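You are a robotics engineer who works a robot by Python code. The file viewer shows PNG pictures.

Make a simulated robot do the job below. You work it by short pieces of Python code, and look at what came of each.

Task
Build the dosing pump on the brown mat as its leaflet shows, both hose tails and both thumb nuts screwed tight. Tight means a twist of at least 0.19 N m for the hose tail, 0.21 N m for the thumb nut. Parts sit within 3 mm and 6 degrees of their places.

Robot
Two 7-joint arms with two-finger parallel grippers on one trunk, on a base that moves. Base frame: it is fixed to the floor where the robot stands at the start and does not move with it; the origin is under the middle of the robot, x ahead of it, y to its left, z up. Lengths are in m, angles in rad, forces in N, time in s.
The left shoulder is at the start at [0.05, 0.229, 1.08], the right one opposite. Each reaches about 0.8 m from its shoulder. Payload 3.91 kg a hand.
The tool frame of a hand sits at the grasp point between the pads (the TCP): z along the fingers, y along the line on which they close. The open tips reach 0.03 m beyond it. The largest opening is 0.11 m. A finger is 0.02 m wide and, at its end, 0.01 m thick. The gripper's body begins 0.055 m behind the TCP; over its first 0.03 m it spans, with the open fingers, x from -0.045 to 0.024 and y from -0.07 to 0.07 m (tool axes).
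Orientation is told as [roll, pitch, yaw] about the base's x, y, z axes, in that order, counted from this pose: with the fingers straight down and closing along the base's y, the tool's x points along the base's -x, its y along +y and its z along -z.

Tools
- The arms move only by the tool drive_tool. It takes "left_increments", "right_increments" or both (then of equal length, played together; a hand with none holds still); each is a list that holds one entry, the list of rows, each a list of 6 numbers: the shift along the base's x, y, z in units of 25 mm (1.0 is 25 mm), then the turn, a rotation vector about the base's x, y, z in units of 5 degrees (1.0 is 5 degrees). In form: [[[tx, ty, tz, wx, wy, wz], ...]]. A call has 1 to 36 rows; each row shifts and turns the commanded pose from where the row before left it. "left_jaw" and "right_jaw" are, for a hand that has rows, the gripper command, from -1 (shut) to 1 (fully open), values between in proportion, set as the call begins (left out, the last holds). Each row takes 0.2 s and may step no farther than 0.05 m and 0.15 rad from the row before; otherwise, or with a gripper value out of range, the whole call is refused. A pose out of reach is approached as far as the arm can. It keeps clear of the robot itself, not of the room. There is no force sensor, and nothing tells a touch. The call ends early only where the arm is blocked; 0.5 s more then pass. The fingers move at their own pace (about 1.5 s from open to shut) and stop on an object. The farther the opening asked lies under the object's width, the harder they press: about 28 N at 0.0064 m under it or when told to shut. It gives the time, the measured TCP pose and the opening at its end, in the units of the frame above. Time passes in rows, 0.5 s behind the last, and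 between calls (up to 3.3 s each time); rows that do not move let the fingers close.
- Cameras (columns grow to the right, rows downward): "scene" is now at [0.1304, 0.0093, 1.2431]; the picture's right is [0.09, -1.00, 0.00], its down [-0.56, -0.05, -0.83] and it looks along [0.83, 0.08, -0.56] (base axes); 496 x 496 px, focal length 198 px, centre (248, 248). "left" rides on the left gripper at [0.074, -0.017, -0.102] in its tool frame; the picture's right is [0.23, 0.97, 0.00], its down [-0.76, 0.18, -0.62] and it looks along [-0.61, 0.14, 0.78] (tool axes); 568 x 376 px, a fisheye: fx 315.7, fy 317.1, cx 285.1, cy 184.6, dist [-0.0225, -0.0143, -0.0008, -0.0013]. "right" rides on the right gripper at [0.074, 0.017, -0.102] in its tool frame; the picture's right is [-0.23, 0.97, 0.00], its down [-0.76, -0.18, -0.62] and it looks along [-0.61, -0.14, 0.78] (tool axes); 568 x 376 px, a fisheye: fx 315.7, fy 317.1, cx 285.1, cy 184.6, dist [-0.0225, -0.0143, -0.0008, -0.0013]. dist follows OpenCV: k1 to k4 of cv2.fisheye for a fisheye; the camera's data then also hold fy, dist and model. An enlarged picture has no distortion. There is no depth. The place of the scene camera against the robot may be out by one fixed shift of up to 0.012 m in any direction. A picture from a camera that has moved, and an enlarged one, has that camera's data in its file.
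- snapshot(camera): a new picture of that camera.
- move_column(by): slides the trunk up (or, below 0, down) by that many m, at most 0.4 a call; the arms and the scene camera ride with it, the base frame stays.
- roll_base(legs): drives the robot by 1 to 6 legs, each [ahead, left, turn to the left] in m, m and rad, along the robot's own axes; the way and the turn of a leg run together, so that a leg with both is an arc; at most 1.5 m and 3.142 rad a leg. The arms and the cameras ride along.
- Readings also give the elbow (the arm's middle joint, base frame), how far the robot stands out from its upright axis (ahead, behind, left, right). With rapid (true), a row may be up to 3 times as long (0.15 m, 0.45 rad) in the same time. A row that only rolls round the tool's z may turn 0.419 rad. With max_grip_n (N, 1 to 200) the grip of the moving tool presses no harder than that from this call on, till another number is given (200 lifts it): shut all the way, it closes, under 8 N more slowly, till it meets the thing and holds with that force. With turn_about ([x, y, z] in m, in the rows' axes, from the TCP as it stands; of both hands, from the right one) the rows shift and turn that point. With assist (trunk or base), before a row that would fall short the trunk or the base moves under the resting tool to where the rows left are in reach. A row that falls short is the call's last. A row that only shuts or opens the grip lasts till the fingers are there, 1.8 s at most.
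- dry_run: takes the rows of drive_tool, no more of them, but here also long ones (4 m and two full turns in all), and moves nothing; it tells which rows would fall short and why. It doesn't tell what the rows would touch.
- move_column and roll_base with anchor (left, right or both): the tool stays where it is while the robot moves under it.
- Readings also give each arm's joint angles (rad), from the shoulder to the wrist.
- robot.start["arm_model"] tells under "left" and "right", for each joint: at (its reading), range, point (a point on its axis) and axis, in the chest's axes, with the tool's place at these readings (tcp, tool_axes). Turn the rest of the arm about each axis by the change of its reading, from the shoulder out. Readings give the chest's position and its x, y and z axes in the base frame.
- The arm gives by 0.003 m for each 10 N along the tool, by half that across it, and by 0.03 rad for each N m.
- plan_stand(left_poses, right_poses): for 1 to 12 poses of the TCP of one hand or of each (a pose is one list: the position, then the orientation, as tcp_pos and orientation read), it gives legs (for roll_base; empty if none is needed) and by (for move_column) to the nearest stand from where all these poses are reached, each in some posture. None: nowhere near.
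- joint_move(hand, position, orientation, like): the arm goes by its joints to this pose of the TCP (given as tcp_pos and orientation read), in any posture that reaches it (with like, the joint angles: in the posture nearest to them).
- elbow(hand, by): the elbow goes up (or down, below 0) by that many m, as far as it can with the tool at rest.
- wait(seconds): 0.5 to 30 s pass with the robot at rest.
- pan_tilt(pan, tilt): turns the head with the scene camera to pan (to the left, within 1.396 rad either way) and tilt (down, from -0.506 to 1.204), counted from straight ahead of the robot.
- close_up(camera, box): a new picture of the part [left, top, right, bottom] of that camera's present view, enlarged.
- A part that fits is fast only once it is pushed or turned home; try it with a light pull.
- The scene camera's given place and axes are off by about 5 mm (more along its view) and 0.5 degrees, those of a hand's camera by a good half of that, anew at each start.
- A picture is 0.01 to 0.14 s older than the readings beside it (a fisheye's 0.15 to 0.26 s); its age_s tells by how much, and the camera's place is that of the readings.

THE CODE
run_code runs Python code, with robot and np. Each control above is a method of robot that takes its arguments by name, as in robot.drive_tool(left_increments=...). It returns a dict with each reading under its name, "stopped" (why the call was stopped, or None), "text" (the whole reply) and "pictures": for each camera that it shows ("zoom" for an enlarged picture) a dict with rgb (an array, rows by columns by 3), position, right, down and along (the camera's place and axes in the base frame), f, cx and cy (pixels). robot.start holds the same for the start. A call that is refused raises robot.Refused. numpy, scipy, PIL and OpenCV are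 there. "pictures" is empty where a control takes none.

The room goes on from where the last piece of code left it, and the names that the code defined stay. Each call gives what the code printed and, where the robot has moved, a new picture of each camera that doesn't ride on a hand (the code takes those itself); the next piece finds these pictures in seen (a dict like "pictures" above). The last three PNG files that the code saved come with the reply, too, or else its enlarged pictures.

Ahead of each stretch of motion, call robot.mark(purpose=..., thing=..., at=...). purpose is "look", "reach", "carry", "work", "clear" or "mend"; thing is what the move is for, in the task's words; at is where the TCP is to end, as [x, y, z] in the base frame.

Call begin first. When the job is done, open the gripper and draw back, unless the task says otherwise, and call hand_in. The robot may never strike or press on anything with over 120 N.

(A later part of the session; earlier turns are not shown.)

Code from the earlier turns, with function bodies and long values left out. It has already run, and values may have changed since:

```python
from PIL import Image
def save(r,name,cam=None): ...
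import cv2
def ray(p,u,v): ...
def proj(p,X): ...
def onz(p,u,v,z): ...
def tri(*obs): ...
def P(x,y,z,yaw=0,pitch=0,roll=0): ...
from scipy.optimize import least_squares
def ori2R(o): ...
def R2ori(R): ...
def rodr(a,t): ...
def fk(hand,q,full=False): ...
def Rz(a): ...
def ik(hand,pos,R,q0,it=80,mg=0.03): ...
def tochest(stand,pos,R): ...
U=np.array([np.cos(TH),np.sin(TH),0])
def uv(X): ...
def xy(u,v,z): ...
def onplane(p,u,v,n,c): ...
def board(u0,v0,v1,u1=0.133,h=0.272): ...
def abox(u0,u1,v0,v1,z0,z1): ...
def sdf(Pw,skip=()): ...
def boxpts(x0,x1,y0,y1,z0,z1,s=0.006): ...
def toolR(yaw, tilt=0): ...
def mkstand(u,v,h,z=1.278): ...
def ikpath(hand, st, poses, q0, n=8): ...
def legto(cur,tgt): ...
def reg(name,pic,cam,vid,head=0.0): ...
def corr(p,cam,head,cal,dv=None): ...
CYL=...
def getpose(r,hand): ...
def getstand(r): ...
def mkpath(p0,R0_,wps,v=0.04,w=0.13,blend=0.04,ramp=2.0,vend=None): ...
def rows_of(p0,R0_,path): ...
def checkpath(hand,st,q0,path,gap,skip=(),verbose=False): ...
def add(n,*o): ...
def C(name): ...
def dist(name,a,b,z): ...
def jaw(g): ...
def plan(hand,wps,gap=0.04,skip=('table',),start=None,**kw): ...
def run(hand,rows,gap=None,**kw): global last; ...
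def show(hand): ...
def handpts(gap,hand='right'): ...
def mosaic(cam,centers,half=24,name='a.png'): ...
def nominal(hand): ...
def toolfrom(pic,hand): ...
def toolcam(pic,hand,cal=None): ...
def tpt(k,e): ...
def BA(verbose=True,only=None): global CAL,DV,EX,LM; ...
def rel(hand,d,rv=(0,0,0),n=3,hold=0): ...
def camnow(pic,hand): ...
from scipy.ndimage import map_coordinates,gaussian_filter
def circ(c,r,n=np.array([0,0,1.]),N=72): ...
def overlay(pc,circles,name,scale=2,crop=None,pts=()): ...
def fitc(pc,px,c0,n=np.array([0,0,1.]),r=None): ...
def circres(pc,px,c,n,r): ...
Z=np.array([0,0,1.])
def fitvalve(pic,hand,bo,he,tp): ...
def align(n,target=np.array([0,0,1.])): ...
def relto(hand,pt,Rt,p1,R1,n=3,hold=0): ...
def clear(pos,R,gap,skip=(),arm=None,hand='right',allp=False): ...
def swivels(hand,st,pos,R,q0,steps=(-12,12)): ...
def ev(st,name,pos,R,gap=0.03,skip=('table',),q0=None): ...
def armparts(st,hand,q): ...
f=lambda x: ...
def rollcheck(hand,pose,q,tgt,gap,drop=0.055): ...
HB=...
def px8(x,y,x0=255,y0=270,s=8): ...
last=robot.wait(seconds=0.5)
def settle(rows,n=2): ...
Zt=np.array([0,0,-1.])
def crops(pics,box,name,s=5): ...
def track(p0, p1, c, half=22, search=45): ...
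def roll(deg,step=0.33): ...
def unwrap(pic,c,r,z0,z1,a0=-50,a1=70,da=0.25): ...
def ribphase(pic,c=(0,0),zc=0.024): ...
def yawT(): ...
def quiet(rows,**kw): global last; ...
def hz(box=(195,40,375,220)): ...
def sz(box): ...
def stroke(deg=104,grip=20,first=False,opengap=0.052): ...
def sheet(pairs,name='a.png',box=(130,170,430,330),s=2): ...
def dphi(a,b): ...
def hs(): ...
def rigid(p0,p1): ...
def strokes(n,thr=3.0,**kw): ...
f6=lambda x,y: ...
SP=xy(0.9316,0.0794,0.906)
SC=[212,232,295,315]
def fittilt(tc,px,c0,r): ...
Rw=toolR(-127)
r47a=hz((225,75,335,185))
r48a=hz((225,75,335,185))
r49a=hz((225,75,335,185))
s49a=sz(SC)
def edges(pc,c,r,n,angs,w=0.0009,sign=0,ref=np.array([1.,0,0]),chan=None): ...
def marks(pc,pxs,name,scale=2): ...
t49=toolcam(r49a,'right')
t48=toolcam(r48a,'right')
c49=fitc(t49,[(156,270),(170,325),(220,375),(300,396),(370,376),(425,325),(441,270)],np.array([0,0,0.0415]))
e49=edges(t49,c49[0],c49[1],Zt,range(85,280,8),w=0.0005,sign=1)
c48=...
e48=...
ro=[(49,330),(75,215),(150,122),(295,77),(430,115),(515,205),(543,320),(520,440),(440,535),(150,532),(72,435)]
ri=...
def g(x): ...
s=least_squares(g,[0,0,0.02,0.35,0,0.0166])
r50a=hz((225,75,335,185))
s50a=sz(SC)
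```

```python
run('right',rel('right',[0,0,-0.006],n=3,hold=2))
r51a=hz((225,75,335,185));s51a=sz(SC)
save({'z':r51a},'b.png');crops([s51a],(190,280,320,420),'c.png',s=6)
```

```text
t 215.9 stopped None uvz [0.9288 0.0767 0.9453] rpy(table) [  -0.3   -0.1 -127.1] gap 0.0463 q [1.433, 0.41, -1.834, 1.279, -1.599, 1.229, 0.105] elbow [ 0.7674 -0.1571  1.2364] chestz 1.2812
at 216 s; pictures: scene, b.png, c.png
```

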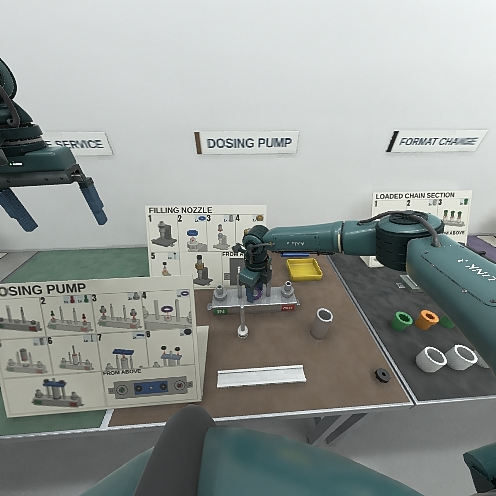

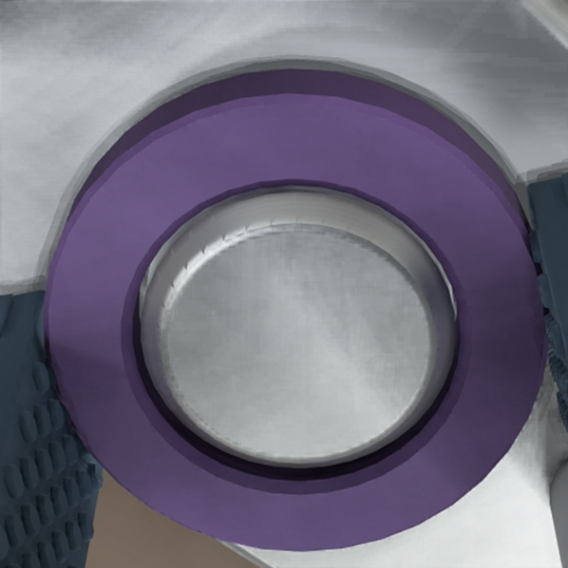

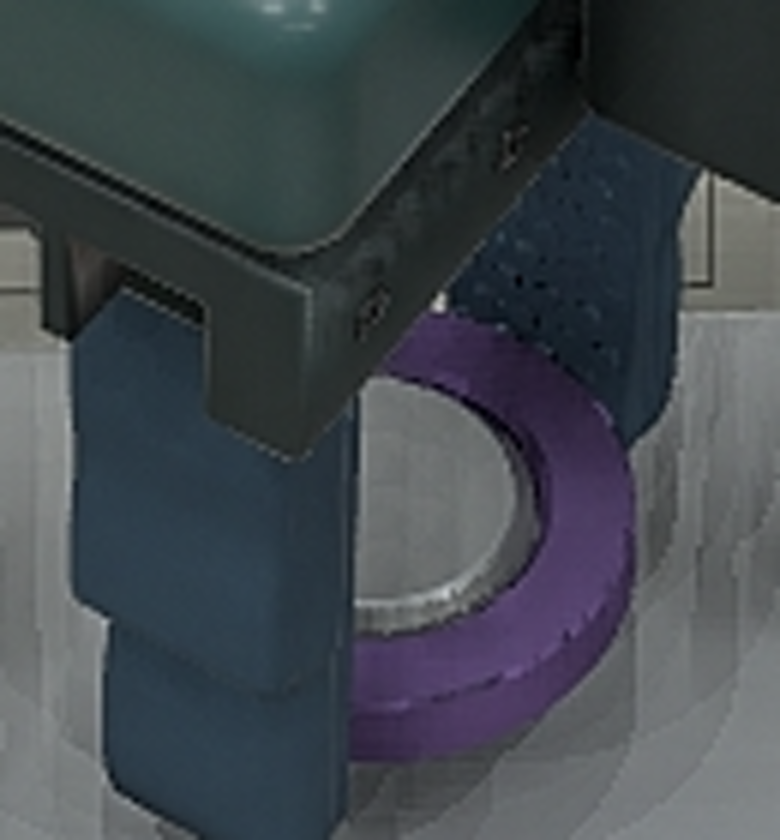

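```python
run('right',rel('right',Rw@np.array([0.0005,0,0.0085]),n=3,hold=2))
r52a=hz((225,75,335,185));s52a=sz(SC)
save({'z':r52a},'b.png');crops([s52a],(190,290,320,430),'c.png',s=6)
```

```text
t 217.0 stopped None uvz [0.9285 0.0759 0.9379] rpy(table) [  -0.2   -0.1 -127.1] gap 0.0463 q [1.419, 0.403, -1.838, 1.265, -1.606, 1.218, 0.101] elbow [ 0.7668 -0.1519  1.232 ] chestz 1.2812
at 217 s; pictures: scene, b.png, c.png
```

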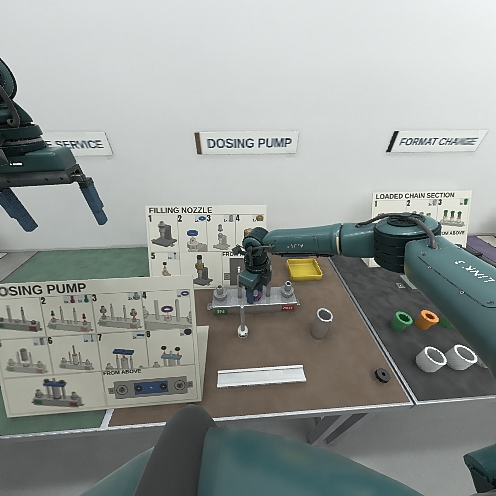

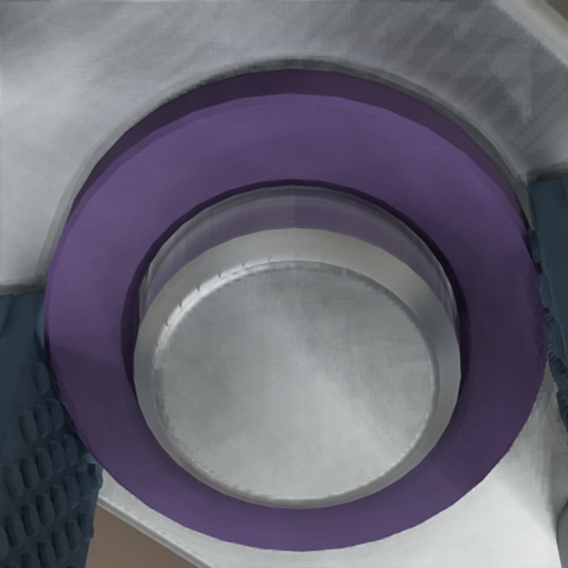

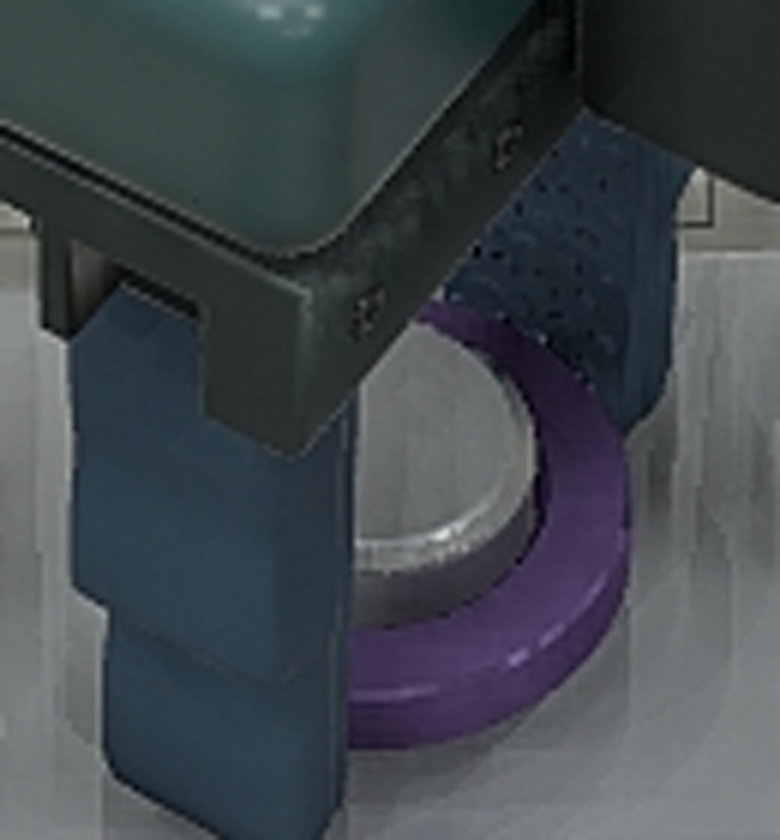

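```python
robot.mark(purpose='clear',thing='purple ring',at=[float(a) for a in SP+[0,0,0.18]])
quiet([[0.]*6],right_jaw=jaw(0.058),max_grip_n=200);r53a=hz((225,75,335,185));save({'z':r53a},'c.png')
print('ring after release',track(r52a,r53a,(298,130),50,15),'spigot',track(r52a,r53a,(298,380),120,15))
Rc=toolR(-90);pcy=LM['cyl']*[1,1,0]+xy(0,-0.001,0.951)
p0,Rr=getpose(last,'right')
wps=[(p0+xy(0.001,0.002,0.075),Rr,0.025),(xy(0.927,0.078,1.09),Rr),(xy(0.85,-0.05,1.085),Rc),(pcy+[0,0,0.07],Rc),(pcy+[0,0,0.045],Rc,0.025)]
rows=plan('right',wps,gap=0.058,skip=('table','body'))
```

```text
ring after release (array([ 4.7987, -7.0915], dtype=float32), 0.901) spigot (array([15.    , -1.8545]), 0.97)
rows 16 ik err 0.0001 q [ 1.56  1.12 -1.88  2.   -1.71  1.29 -0.53] [(0.0022, 0, ('body', 'rodR')), (0.0047, 0, ('body', 'rodRt')), (0.0073, 0, ('body2', 'rodR')), (0.0095, 0, ('body', 'rodL')), (0.0098, 0, ('body2', 'rodRt'))]
dry: every row is in reach
at 218 s; pictures: scene, c.png
```

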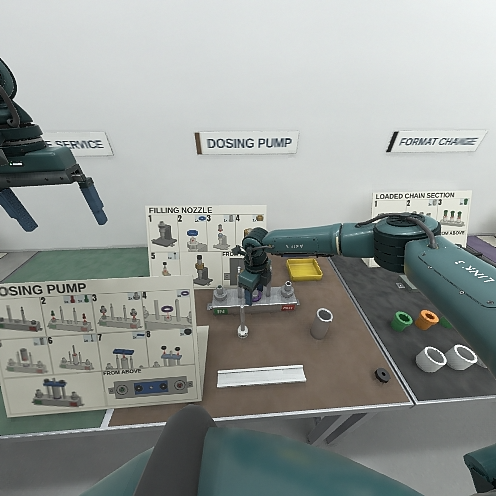

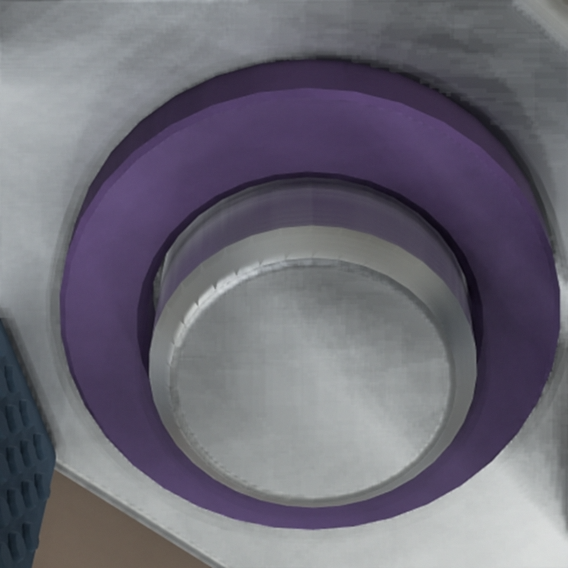

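```python
wps=[(p0+xy(0.0012,0.002,0.006),Rr,0.01),(p0+xy(0.0015,0.0025,0.075),Rr,0.025),(xy(0.928,0.078,1.09),Rr),(xy(0.85,-0.05,1.085),Rc),(pcy+[0,0,0.07],Rc),(pcy+[0,0,0.045],Rc,0.025)]
rows=plan('right',wps,gap=0.058,skip=('table','body'))
robot.mark(purpose='reach',thing='cylinder',at=[float(a) for a in pcy])
run('right',settle(rows))
r54a=save(robot.close_up(camera='right',box=[195,40,375,220]),'a.png')
s54a=sz(SC);crops([s54a],(130,280,380,430),'b.png',s=4)
s54b=save(robot.close_up(camera='scene',box=[285,262,368,345]),'c.png')
```

```text
rows 16 ik err 0.0002 q [ 1.56  1.12 -1.88  2.   -1.71  1.29 -0.53] [(0.0028, 0, ('body', 'rodR')), (0.0053, 0, ('body', 'rodRt')), (0.0074, 0, ('body2', 'rodR')), (0.0079, 1, ('body', 'rodL')), (0.0097, 2, ('body', 'rodLt'))]
dry: every row is in reach
t 221.3 stopped None uvz [ 0.8164 -0.1017  0.9944] rpy(table) [  0.    0.2 -89.7] gap 0.0585 q [1.52, 1.131, -1.845, 1.997, -1.724, 1.286, -0.548] elbow [ 0.6553 -0.3419  1.2702] chestz 1.2843
at 221 s; pictures: scene, a.png, b.png, c.png
```

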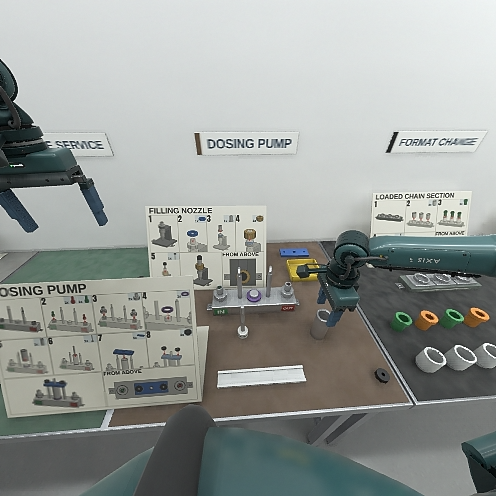

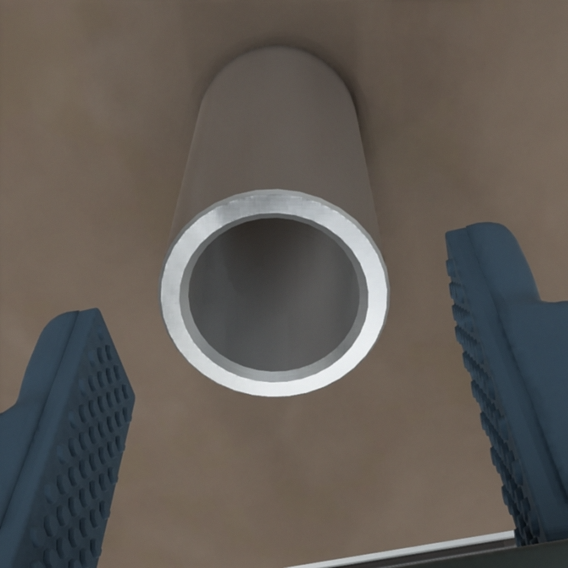

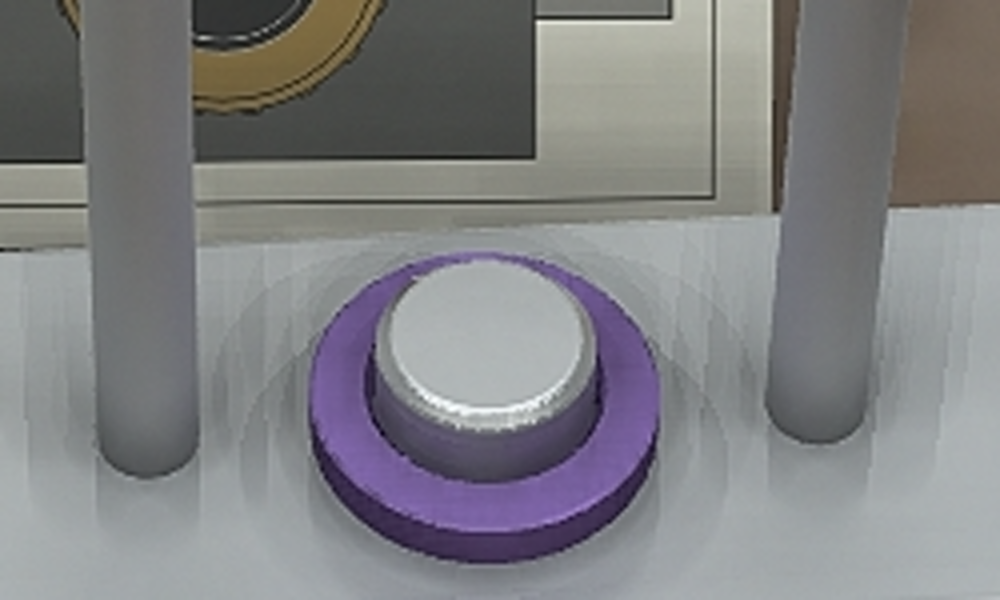

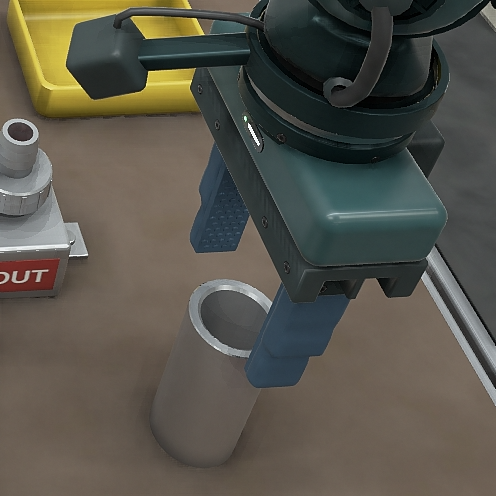

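```python
tc=toolcam(r54a,'right');pt,Rt=toolfrom(r54a,'right');print(uv(pt))
c0=fitc(tc,[(162,295),(275,194),(387,293),(275,396),(195,222),(355,222),(355,367),(195,367)],np.array([0,0,0.039]))
ef=edges(tc,c0[0],c0[1],Zt,range(100,265,10),w=0.0005,sign=-1)+edges(tc,c0[0],c0[1],Zt,list(range(-80,-20,10))+list(range(30,90,10)),w=0.0005,sign=-1)
for z in(0.037,0.039,0.041): print(fitc(tc,ef,np.array([0,0,z])))
cy=fitc(tc,ef,np.array([0,0,0.039]));top=pt+Rt@cy[0]
ps=corr(s54b,'scene',HB,CAL)
tips=[pt+Rt@np.array([sx*0.0098,sy*(0.0299+t_),0.0312]) for sx in(-1,1) for sy,t_ in((-1,0.0095),(1,0))]
overlay(ps,[(top,cy[1]),(top-Z*0.0945,0.021)],'b.png',scale=4,crop=(140,220,330,475),pts=tips)
```

```text
[ 0.8165 -0.102   0.9956]
(array([ 0.0007, -0.0012,  0.037 ]), np.float64(0.020212018500847535), 4.405451929774887e-05)
(array([-0.0004, -0.0015,  0.039 ]), np.float64(0.020495869761088817), 4.467318172135873e-05)
(array([-0.0014, -0.0017,  0.041 ]), np.float64(0.020779721033751284), 4.529186587604733e-05)
at 221 s; pictures: b.png
```

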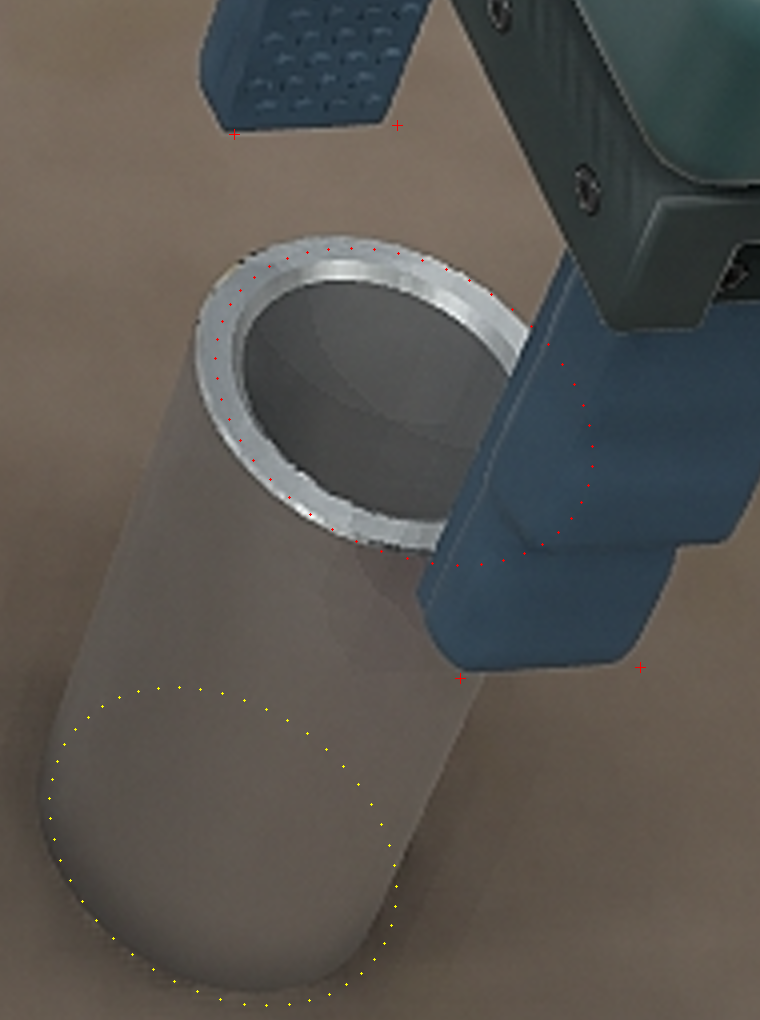

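```python
run('right',rel('right',Rt@np.array([0.0,-0.0014,0.042]),n=4,hold=1))
run('right',[[0]*6],gap=0)
r55a=save(robot.close_up(camera='right',box=[185,60,385,260]),'a.png')
s55b=save(robot.close_up(camera='scene',box=[285,262,368,345]),'c.png')
```

```text
t 222.6 stopped None uvz [ 0.8153 -0.1041  0.9529] rpy(table) [  0.    0.2 -89.7] gap 0.0585 q [1.494, 1.093, -1.941, 1.95, -1.775, 1.176, -0.532] elbow [ 0.6597 -0.3324  1.2621] chestz 1.2798
t 223.8 stopped None uvz [ 0.8156 -0.1039  0.9529] rpy(table) [  0.    0.2 -89.9] gap 0.0417 q [1.494, 1.091, -1.941, 1.95, -1.775, 1.176, -0.532] elbow [ 0.6597 -0.3324  1.2621] chestz 1.2797
at 224 s; pictures: scene, a.png, c.png
```

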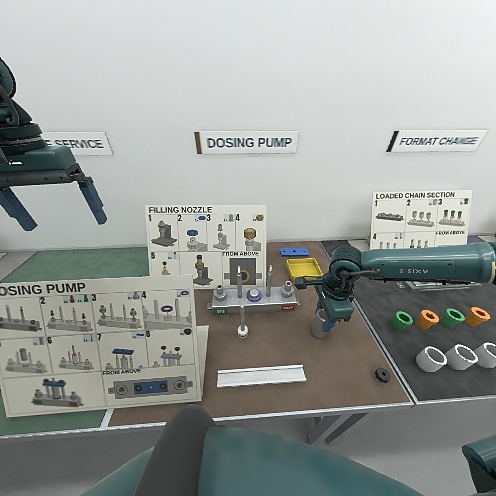

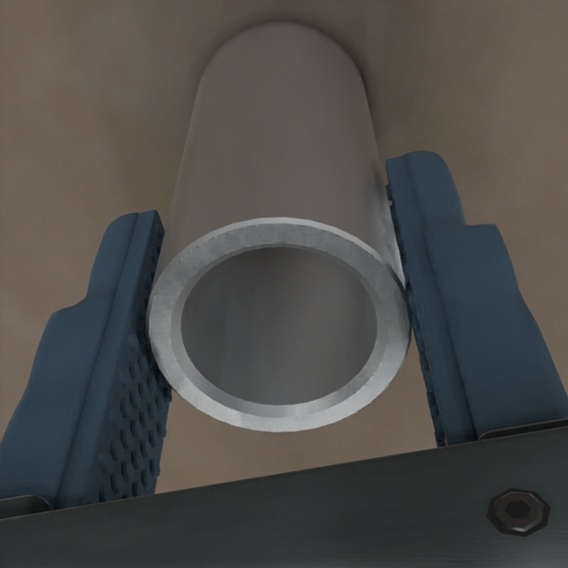

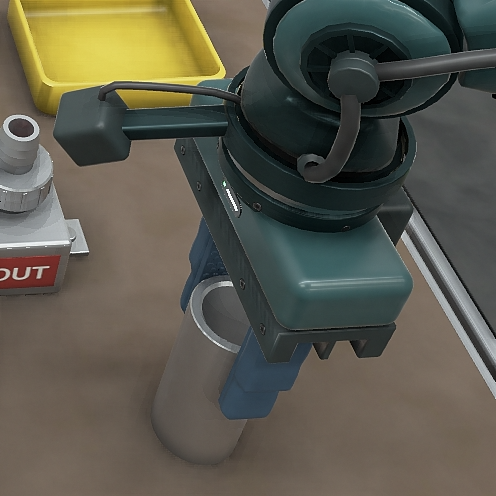

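```python
CYL.pop('cyl');SP=xy(0.9308,0.0783,0.906)
cbot=np.array([0,0,0.0917]);ph=SP*[1,1,0]+[0,0,0.932+0.0917]
p0,Rr=getpose(last,'right')
wps=[(p0+[0,0,0.06],Rr,0.03),(xy(0.845,-0.02,1.045),Rc),(xy(0.875,0.075,1.045),Rc),(ph+[0,0,0.018],Rc,0.025),(ph,Rc,0.015)]
rows=plan('right',wps,gap=0.042,skip=('table','body'))
path=mkpath(p0,Rr,wps);print([round(float(min(d.min() for d in sdf(np.array([p-[0,0,k] for k in(0,0.03,0.06,0.085)]),('table','body')).values())-0.0215),3) for p,R in path]);print([uv(p).round(3).tolist() for p,R in path[-6:]])
robot.mark(purpose='carry',thing='cylinder onto the ring',at=[float(a) for a in ph-[0,0,0.018]])
run('right',settle(rows))
r56a=save(robot.close_up(camera='right',box=[215,10,355,150]),'a.png')
s56a=save({'z':sz(SC)},'b.png')
```

```text
rows 13 ik err 0.0001 q [ 1.57  0.45 -1.78  1.36 -1.53  1.36 -0.52] [(0.0205, 7, ('fing', 'rodRt')), (0.0242, 7, ('fing', 'rodR')), (0.0314, 9, ('fing', 'rodL')), (0.0331, 9, ('fing', 'rodLt')), (0.0407, 12, ('body2', 'rodRt'))]
dry: every row is in reach
[0.089, 0.091, 0.089, 0.073, 0.054, 0.047, 0.043, 0.035, 0.029, 0.019, 0.017, 0.017, 0.017]
[[0.874, 0.058, 1.045], [0.892, 0.074, 1.044], [0.914, 0.077, 1.042], [0.927, 0.078, 1.035], [0.931, 0.078, 1.028], [0.931, 0.078, 1.024]]
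t 226.9 stopped None uvz [0.9316 0.0796 1.0236] rpy(table) [ -0.1  -0.1 -90. ] gap 0.0417 q [1.531, 0.445, -1.742, 1.354, -1.564, 1.381, -0.52] elbow [ 0.7704 -0.1638  1.2689] chestz 1.2858
at 227 s; pictures: scene, a.png, b.png
```

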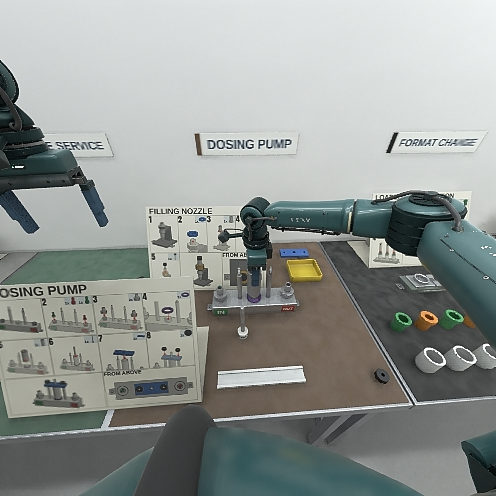

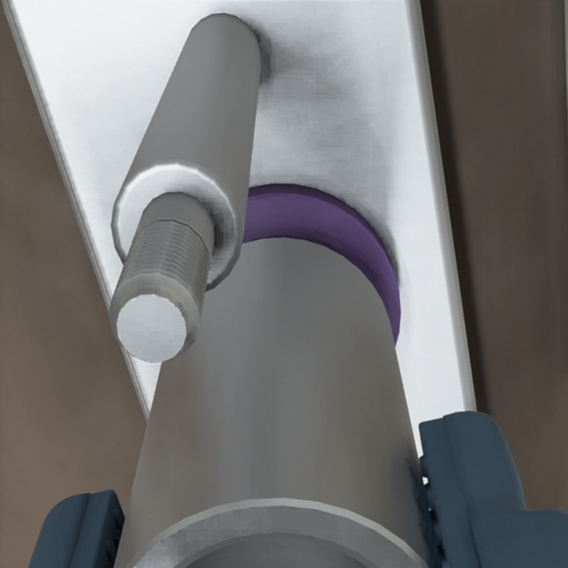

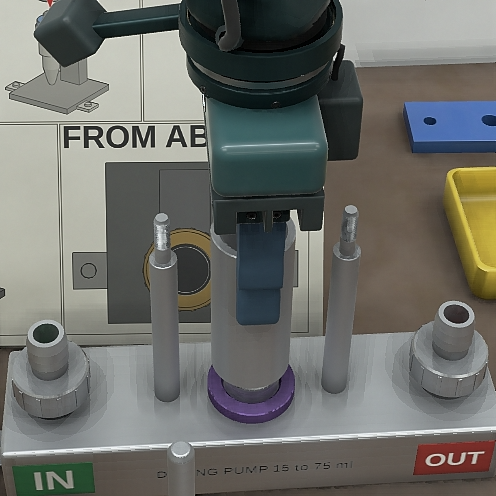

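```python
tc=toolcam(r56a,'right');pt,Rt=toolfrom(r56a,'right');print(uv(pt))
purp=lambda im:im[...,2]+im[...,0]-2*im[...,1]
rb=fitc(tc,[(248,187),(290,184),(330,195),(365,219),(390,258),(400,305)],np.array([0,0,0.1176]),r=0.024);cb=fitc(tc,[(243,243),(285,237),(325,247),(360,272),(385,310)],np.array([0,0,0.0917]),r=0.0213)
e1=edges(tc,rb[0],0.024,Zt,range(-88,8,6),w=0.001,sign=-1,chan=purp);e2=edges(tc,cb[0],0.0213,Zt,range(-70,8,6),w=0.001,sign=1,chan=purp)
rb=fitc(tc,e1,rb[0],r=0.024);cb=fitc(tc,e2,cb[0],r=0.0213);print('ring',rb,len(e1),fitc(tc,e1,rb[0]),'\ncyl',cb,len(e2),fitc(tc,e2,cb[0]))
ps=corr(s56a,'scene',HB,CAL)
a=fitc(ps,[(207,388),(215,408),(232,419),(251,422),(272,418),(288,405),(296,385)],SP,r=0.024)
e3=edges(ps,a[0],0.024,Z,range(100,262,8),w=0.0015,sign=-1,ref=U,chan=purp);a=fitc(ps,e3,a[0],r=0.024);print('ring scene',uv(a[0]),a[2],fitc(ps,e3,a[0])[1])
b=fitc(ps,[(211,357),(218,375),(232,386),(250,389),(270,384),(283,372),(290,355)],SP*[1,1,0]+[0,0,0.932],r=0.0213);print('cyl scene',uv(b[0]),b[2])
overlay(ps,[(a[0],0.024),(b[0],0.0213)],'b.png',scale=8,crop=(195,320,305,430));marks(tc,[e1,e2],'a.png',scale=1)
```

```text
[0.9312 0.0799 1.0234]
ring (array([-0.0001, -0.0004,  0.1176]), 0.024, 0.0005563284102974055) 15 (array([-0.0002, -0.0005,  0.1176]), np.float64(0.024161641087292664), 0.000549069243421036) 
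cyl (array([ 0.0002, -0.0003,  0.0917]), 0.0213, 8.565897459678062e-05) 13 (array([ 0.0005, -0.0001,  0.0917]), np.float64(0.020909449293658434), 6.571243683218056e-05)
ring scene [0.9319 0.081  0.906 ] 0.0004630663129767121 0.023665006178554042
cyl scene [0.9314 0.082  0.932 ] 0.0009595350689508113
at 227 s; pictures: b.png, a.png
```

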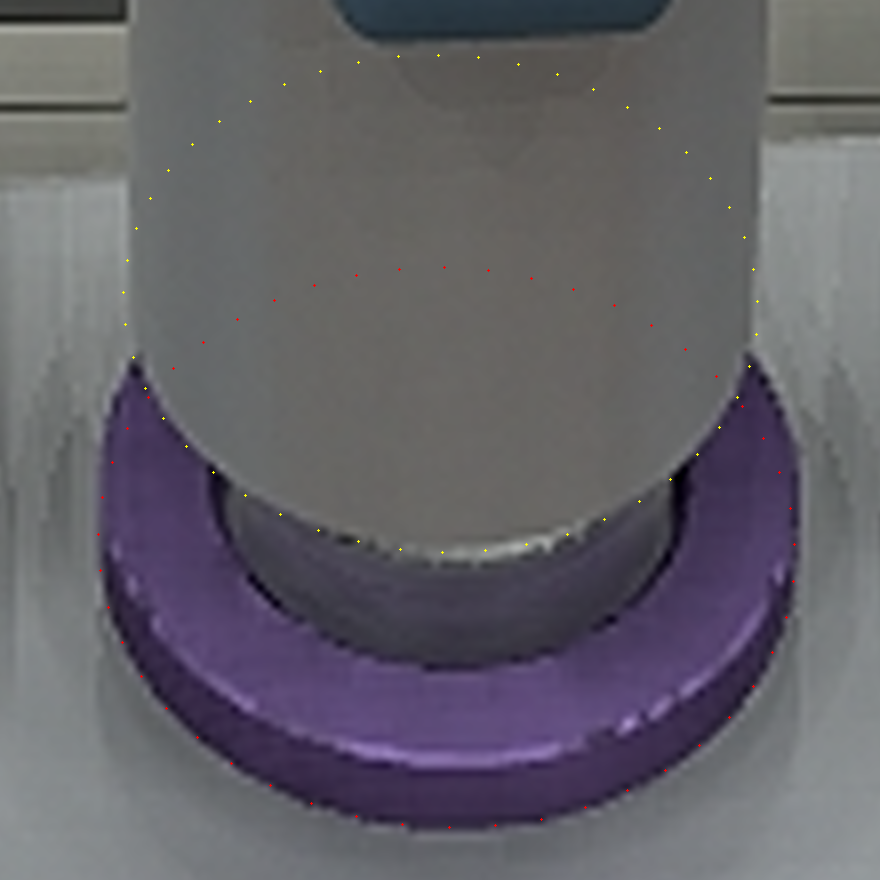

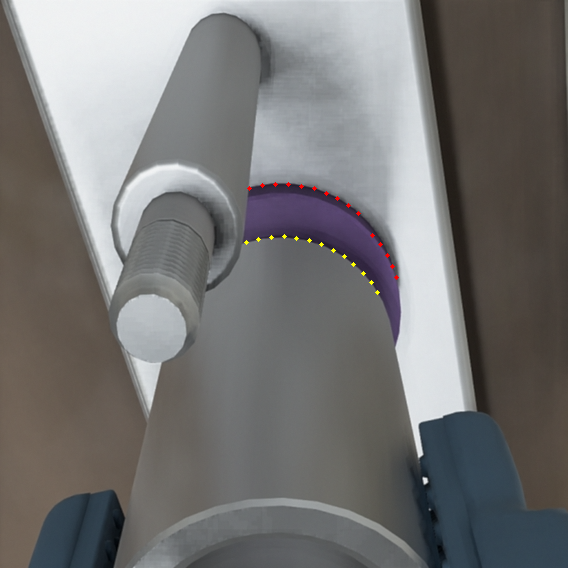

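```python
run('right',rel('right',xy(0,-0.0007,-0.004),n=1)+rel('right',[0,0,-0.016],n=4,hold=2))
r57a=save(robot.close_up(camera='right',box=[215,10,355,150]),'a.png');s57a=sz(SC)
crops([s56a,s57a],(190,200,310,430),'b.png',s=4)
print('finger',track(s56a,s57a,(259,316),18,35),'label',track(s56a,s57a,(452,455),25,10))
print('expected',proj(ps,pt+xy(-0.03,-0.0007,-0.051))-proj(ps,pt+xy(-0.03,0,-0.031)))
```

```text
t 228.4 stopped None uvz [0.9305 0.0802 1.0073] rpy(table) [ -0.2   0.  -90.1] gap 0.0417 q [1.501, 0.44, -1.752, 1.342, -1.581, 1.353, -0.524] elbow [ 0.7667 -0.1637  1.2622] chestz 1.2851
finger (array([ 0.0026, 23.9319], dtype=float32), 0.99) label (array([-0.5397, -0.0816], dtype=float32), 0.957)
expected [ 0.2873 27.147 ]
at 228 s; pictures: scene, a.png, b.png
```

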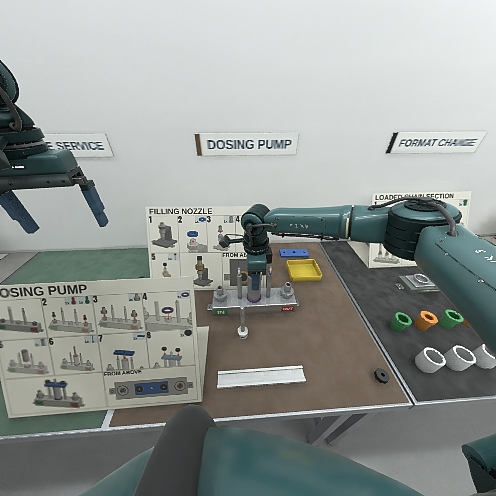

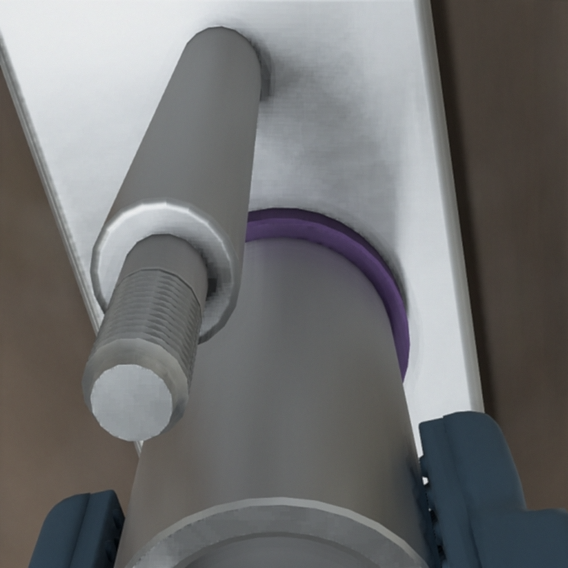

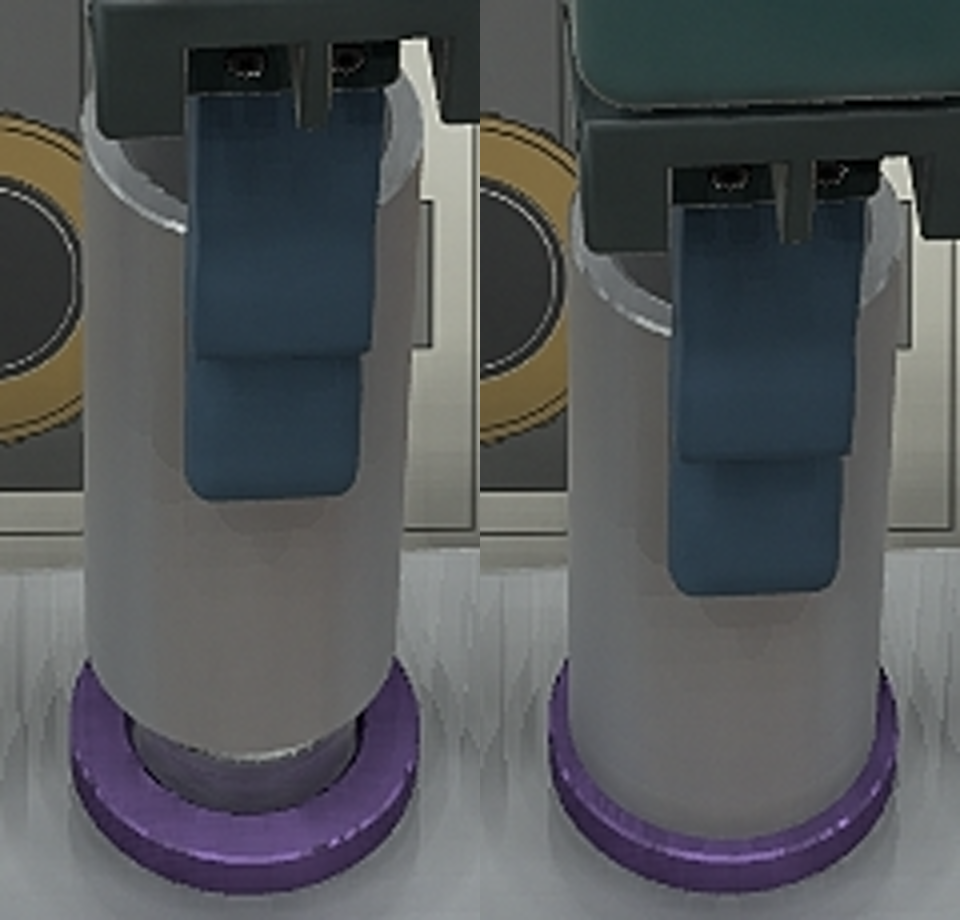

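```python
robot.mark(purpose='clear',thing='cylinder',at=[float(a) for a in SP+[0,0,0.16]])
quiet([[0.]*6],right_jaw=jaw(0.054));r58a=hz((215,10,355,150));save({'z':r58a},'a.png')
CYL['cylP']=(0.9308,0.0785,0.9,1.009,0.0215)
pp=xy(0.8283,0.1205,0.992)
for yaw in(-60,-90,-110,-120,-135):print(yaw,clear(pp,toolR(yaw),0.03,('table','piston')))
p0,Rr=getpose(last,'right');Rp=toolR(-122)
wps=[(p0+[0,0,0.052],Rr,0.025),(xy(0.87,0.085,1.065),toolR(-110)),(pp+[0,0,0.06],Rp),(pp+[0,0,0.043],Rp,0.02)]
rows=plan('right',wps,gap=0.054,skip=('table','body'))
```

```text
-60 [(0.0012, 'cam', 'pumpleaf'), (0.0322, 'bracket', 'pumpleaf'), (0.0394, 'body', 'rodLt')]
-90 [(0.0117, 'cam', 'pumpleaf'), (0.0347, 'bracket', 'pumpleaf'), (0.0437, 'body', 'rodLt')]
-110 [(0.039, 'body', 'rodLt'), (0.0392, 'cam', 'pumpleaf'), (0.0497, 'body', 'cylP')]
-120 [(0.041, 'body', 'rodLt'), (0.0491, 'body', 'cylP'), (0.0528, 'body', 'rodL')]
-135 [(0.0466, 'body', 'cylP'), (0.0469, 'body', 'pumpleaf'), (0.0506, 'body', 'rodLt')]
rows 10 ik err 0.0000 q [ 1.57  0.45 -1.76  1.74 -1.61  1.39  0.42] [(0.0043, 2, ('fing', 'cylP')), (0.0206, 9, ('fing', 'piston')), (0.0262, 0, ('body2', 'rodRt')), (0.027, 4, ('fing', 'rodRt')), (0.03, 0, ('body', 'rodRt'))]
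dry: every row is in reach
at 229 s; pictures: scene, a.png
```

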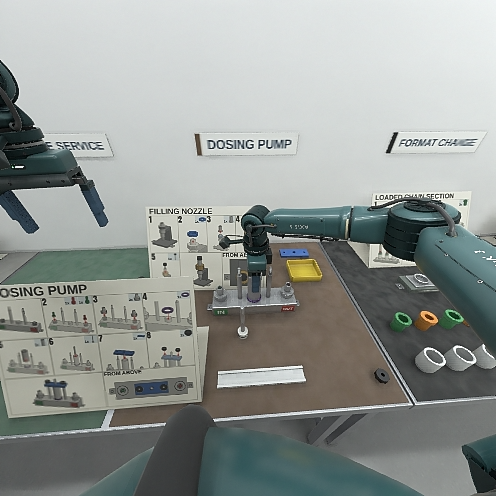

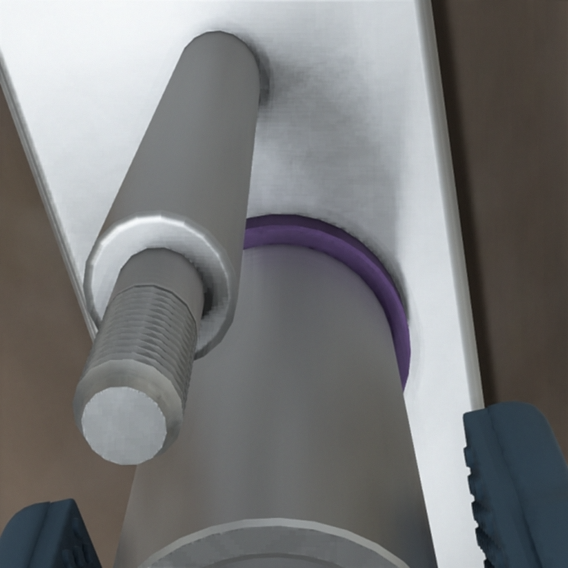

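```python
wps=[(p0+[0,0,0.066],Rr,0.025),(xy(0.87,0.085,1.072),toolR(-110)),(pp+[0,0,0.06],Rp),(pp+[0,0,0.043],Rp,0.02)]
rows=plan('right',wps,gap=0.054,skip=('table','body'))
robot.mark(purpose='reach',thing='piston',at=[float(a) for a in pp])
run('right',settle(rows))
r59a=save(robot.close_up(camera='right',box=[215,10,355,170]),'a.png')
s59a=save(robot.close_up(camera='scene',box=[205,258,288,341]),'b.png')
```

```text
rows 10 ik err 0.0000 q [ 1.57  0.45 -1.76  1.74 -1.6   1.39  0.42] [(0.0045, 0, ('fing', 'cylP')), (0.0206, 9, ('fing', 'piston')), (0.0268, 0, ('body2', 'rodRt')), (0.0281, 4, ('fing', 'rodRt')), (0.0306, 0, ('body', 'rodRt'))]
dry: every row is in reach
t 231.7 stopped None uvz [0.8301 0.1208 1.0353] rpy(table) [   0.4    0.  -121.8] gap 0.0536 q [1.609, 0.447, -1.785, 1.744, -1.576, 1.372, 0.417] elbow [ 0.7673 -0.1694  1.2853] chestz 1.2787
at 232 s; pictures: scene, a.png, b.png
```

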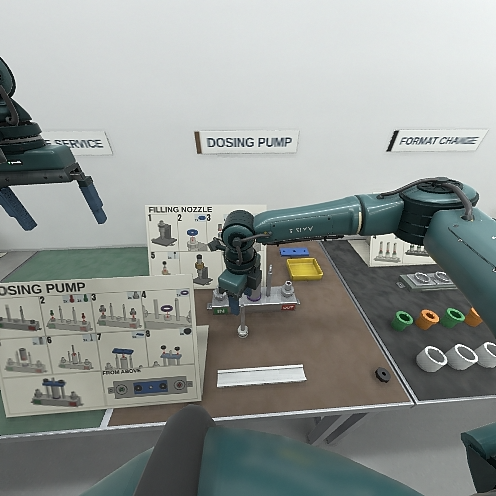

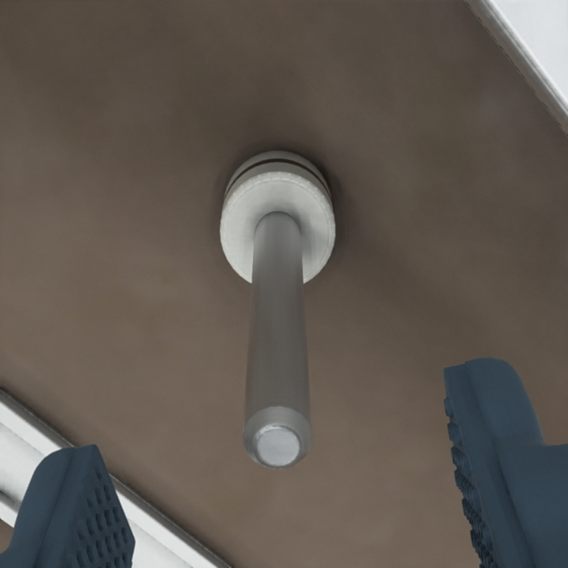

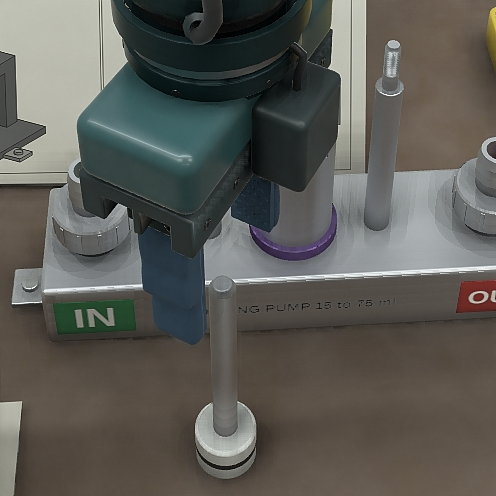

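```python
pc=camnow(r59a,'right');pt,Rt=toolfrom(r59a,'right');print(uv(pt),Rt[:,2]);ps=corr(s59a,'scene',HB,CAL)
for z in(0.994,0.996,0.998):
    X=onz(pc,277.5,447,z);print(uv(X),Rt.T@(X-pt),'head top z',onplane(pc,278,229,Rt[:,0]*[1,1,0],X@(Rt[:,0]*[1,1,0])))
X=onz(pc,277.5,447,0.996)
tips=[pt+Rt@np.array([sx*0.0098,sy*(0.0275+t_),0.0312]) for sx in(-1,1) for sy,t_ in((-1,0.0095),(1,0))]
overlay(ps,[(X,0.0035),(X-Z*0.113,0.015)],'b.png',scale=4,crop=(130,190,300,490),pts=tips)
```

```text
[0.8286 0.1219 1.0352] [ 0.0048 -0.002  -1.    ]
[0.8264 0.1202 0.994 ] [-0.0026 -0.0012  0.0412] head top z [0.7997 0.241  0.8746]
[0.8272 0.121  0.996 ] [-0.0016 -0.0009  0.0392] head top z [0.8003 0.2419 0.8782]
[0.8279 0.1218 0.998 ] [-0.0005 -0.0006  0.0372] head top z [0.801  0.2427 0.8818]
at 232 s; pictures: b.png
```

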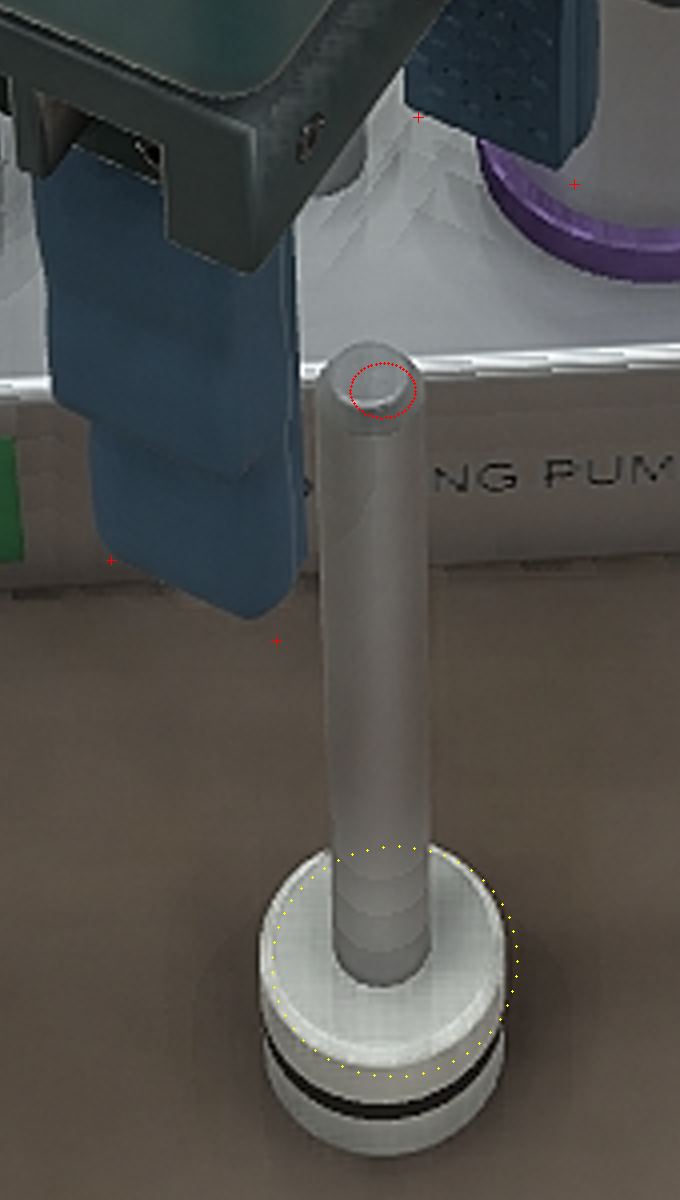

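```python
p1=X+[0,0,-0.004]
run('right',relto('right',pt,Rt,p1,Rp,n=4,hold=1),gap=0.03)
run('right',[[0]*6],gap=0)
r60a=save(robot.close_up(camera='right',box=[205,30,365,230]),'a.png')
s60a=save(robot.close_up(camera='scene',box=[205,258,288,341]),'b.png')
```

```text
t 232.8 stopped None uvz [0.8288 0.1218 0.9924] rpy(table) [  -0.3   -0.3 -122.3] gap 0.0298 q [1.531, 0.433, -1.826, 1.707, -1.641, 1.309, 0.421] elbow [ 0.7652 -0.1646  1.2613] chestz 1.2787
t 233.6 stopped None uvz [0.8289 0.1218 0.9926] rpy(table) [  -0.2   -0.3 -122.3] gap 0.0115 q [1.531, 0.433, -1.827, 1.709, -1.641, 1.309, 0.421] elbow [ 0.7652 -0.1646  1.2613] chestz 1.2787
at 234 s; pictures: scene, a.png, b.png
```

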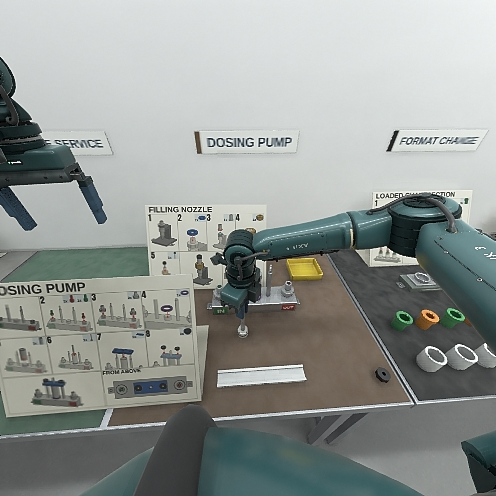

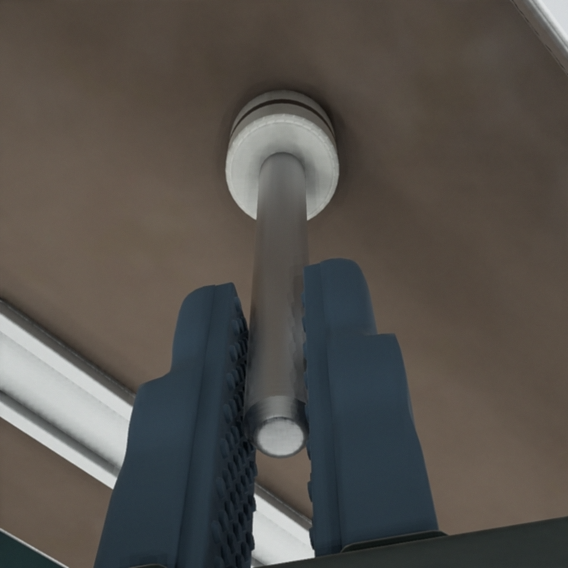

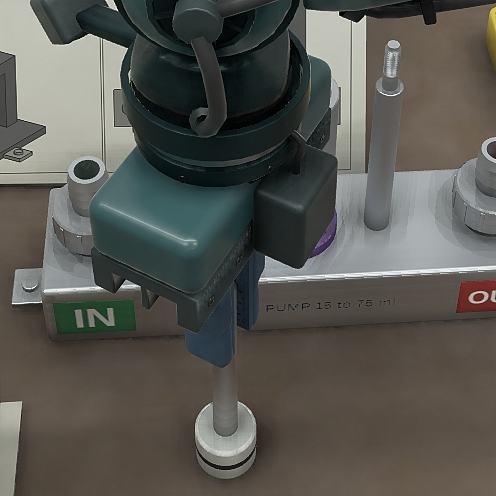

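```python
CYL.pop('piston')
ph=xy(0.9305,0.0790,1.0175+0.1315)
p0,Rr=getpose(last,'right')
wps=[(p0+[0,0,0.05],Rr,0.03),(xy(0.845,0.09,1.17),toolR(-105)),(ph+xy(-0.02,0,0.024),Rc,0.03),(ph+[0,0,0.02],Rc,0.02),(ph,Rc,0.015)]
rows=plan('right',wps,gap=0.012,skip=('table','body'))
path=mkpath(p0,Rr,wps);print([(round(float(np.linalg.norm((p-ph)[:2])),3),round(float(p[2]-0.1315),3)) for p,R in path])
robot.mark(purpose='carry',thing='piston into the cylinder',at=[float(a) for a in ph-[0,0,0.096]])
run('right',settle(rows))
r61a=save(robot.close_up(camera='right',box=[240,15,335,110]),'a.png')
s61a=save({'z':sz([212,215,295,298])},'b.png')
```

```text
rows 12 ik err 0.0001 q [ 1.74  0.46 -1.65  1.37 -1.42  1.6  -0.53] [(0.043, 0, ('body', 'rodLt')), (0.0518, 0, ('body', 'pumpleaf')), (0.0551, 0, ('body', 'cylP')), (0.0563, 0, ('cam', 'pumpleaf')), (0.0586, 0, ('body', 'rodL'))]
dry: every row is in reach
[(0.11, 0.869), (0.11, 0.889), (0.107, 0.921), (0.101, 0.957), (0.094, 0.994), (0.083, 1.024), (0.063, 1.039), (0.036, 1.04), (0.013, 1.038), (0.002, 1.03), (0.0, 1.021), (0.0, 1.018)]
t 236.5 stopped None uvz [0.9299 0.0776 1.1506] rpy(table) [  0.1   0.1 -89.9] gap 0.0114 q [1.719, 0.471, -1.628, 1.388, -1.445, 1.602, -0.518] elbow [ 0.7623 -0.1724  1.327 ] chestz 1.2853
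at 237 s; pictures: scene, a.png, b.png
```

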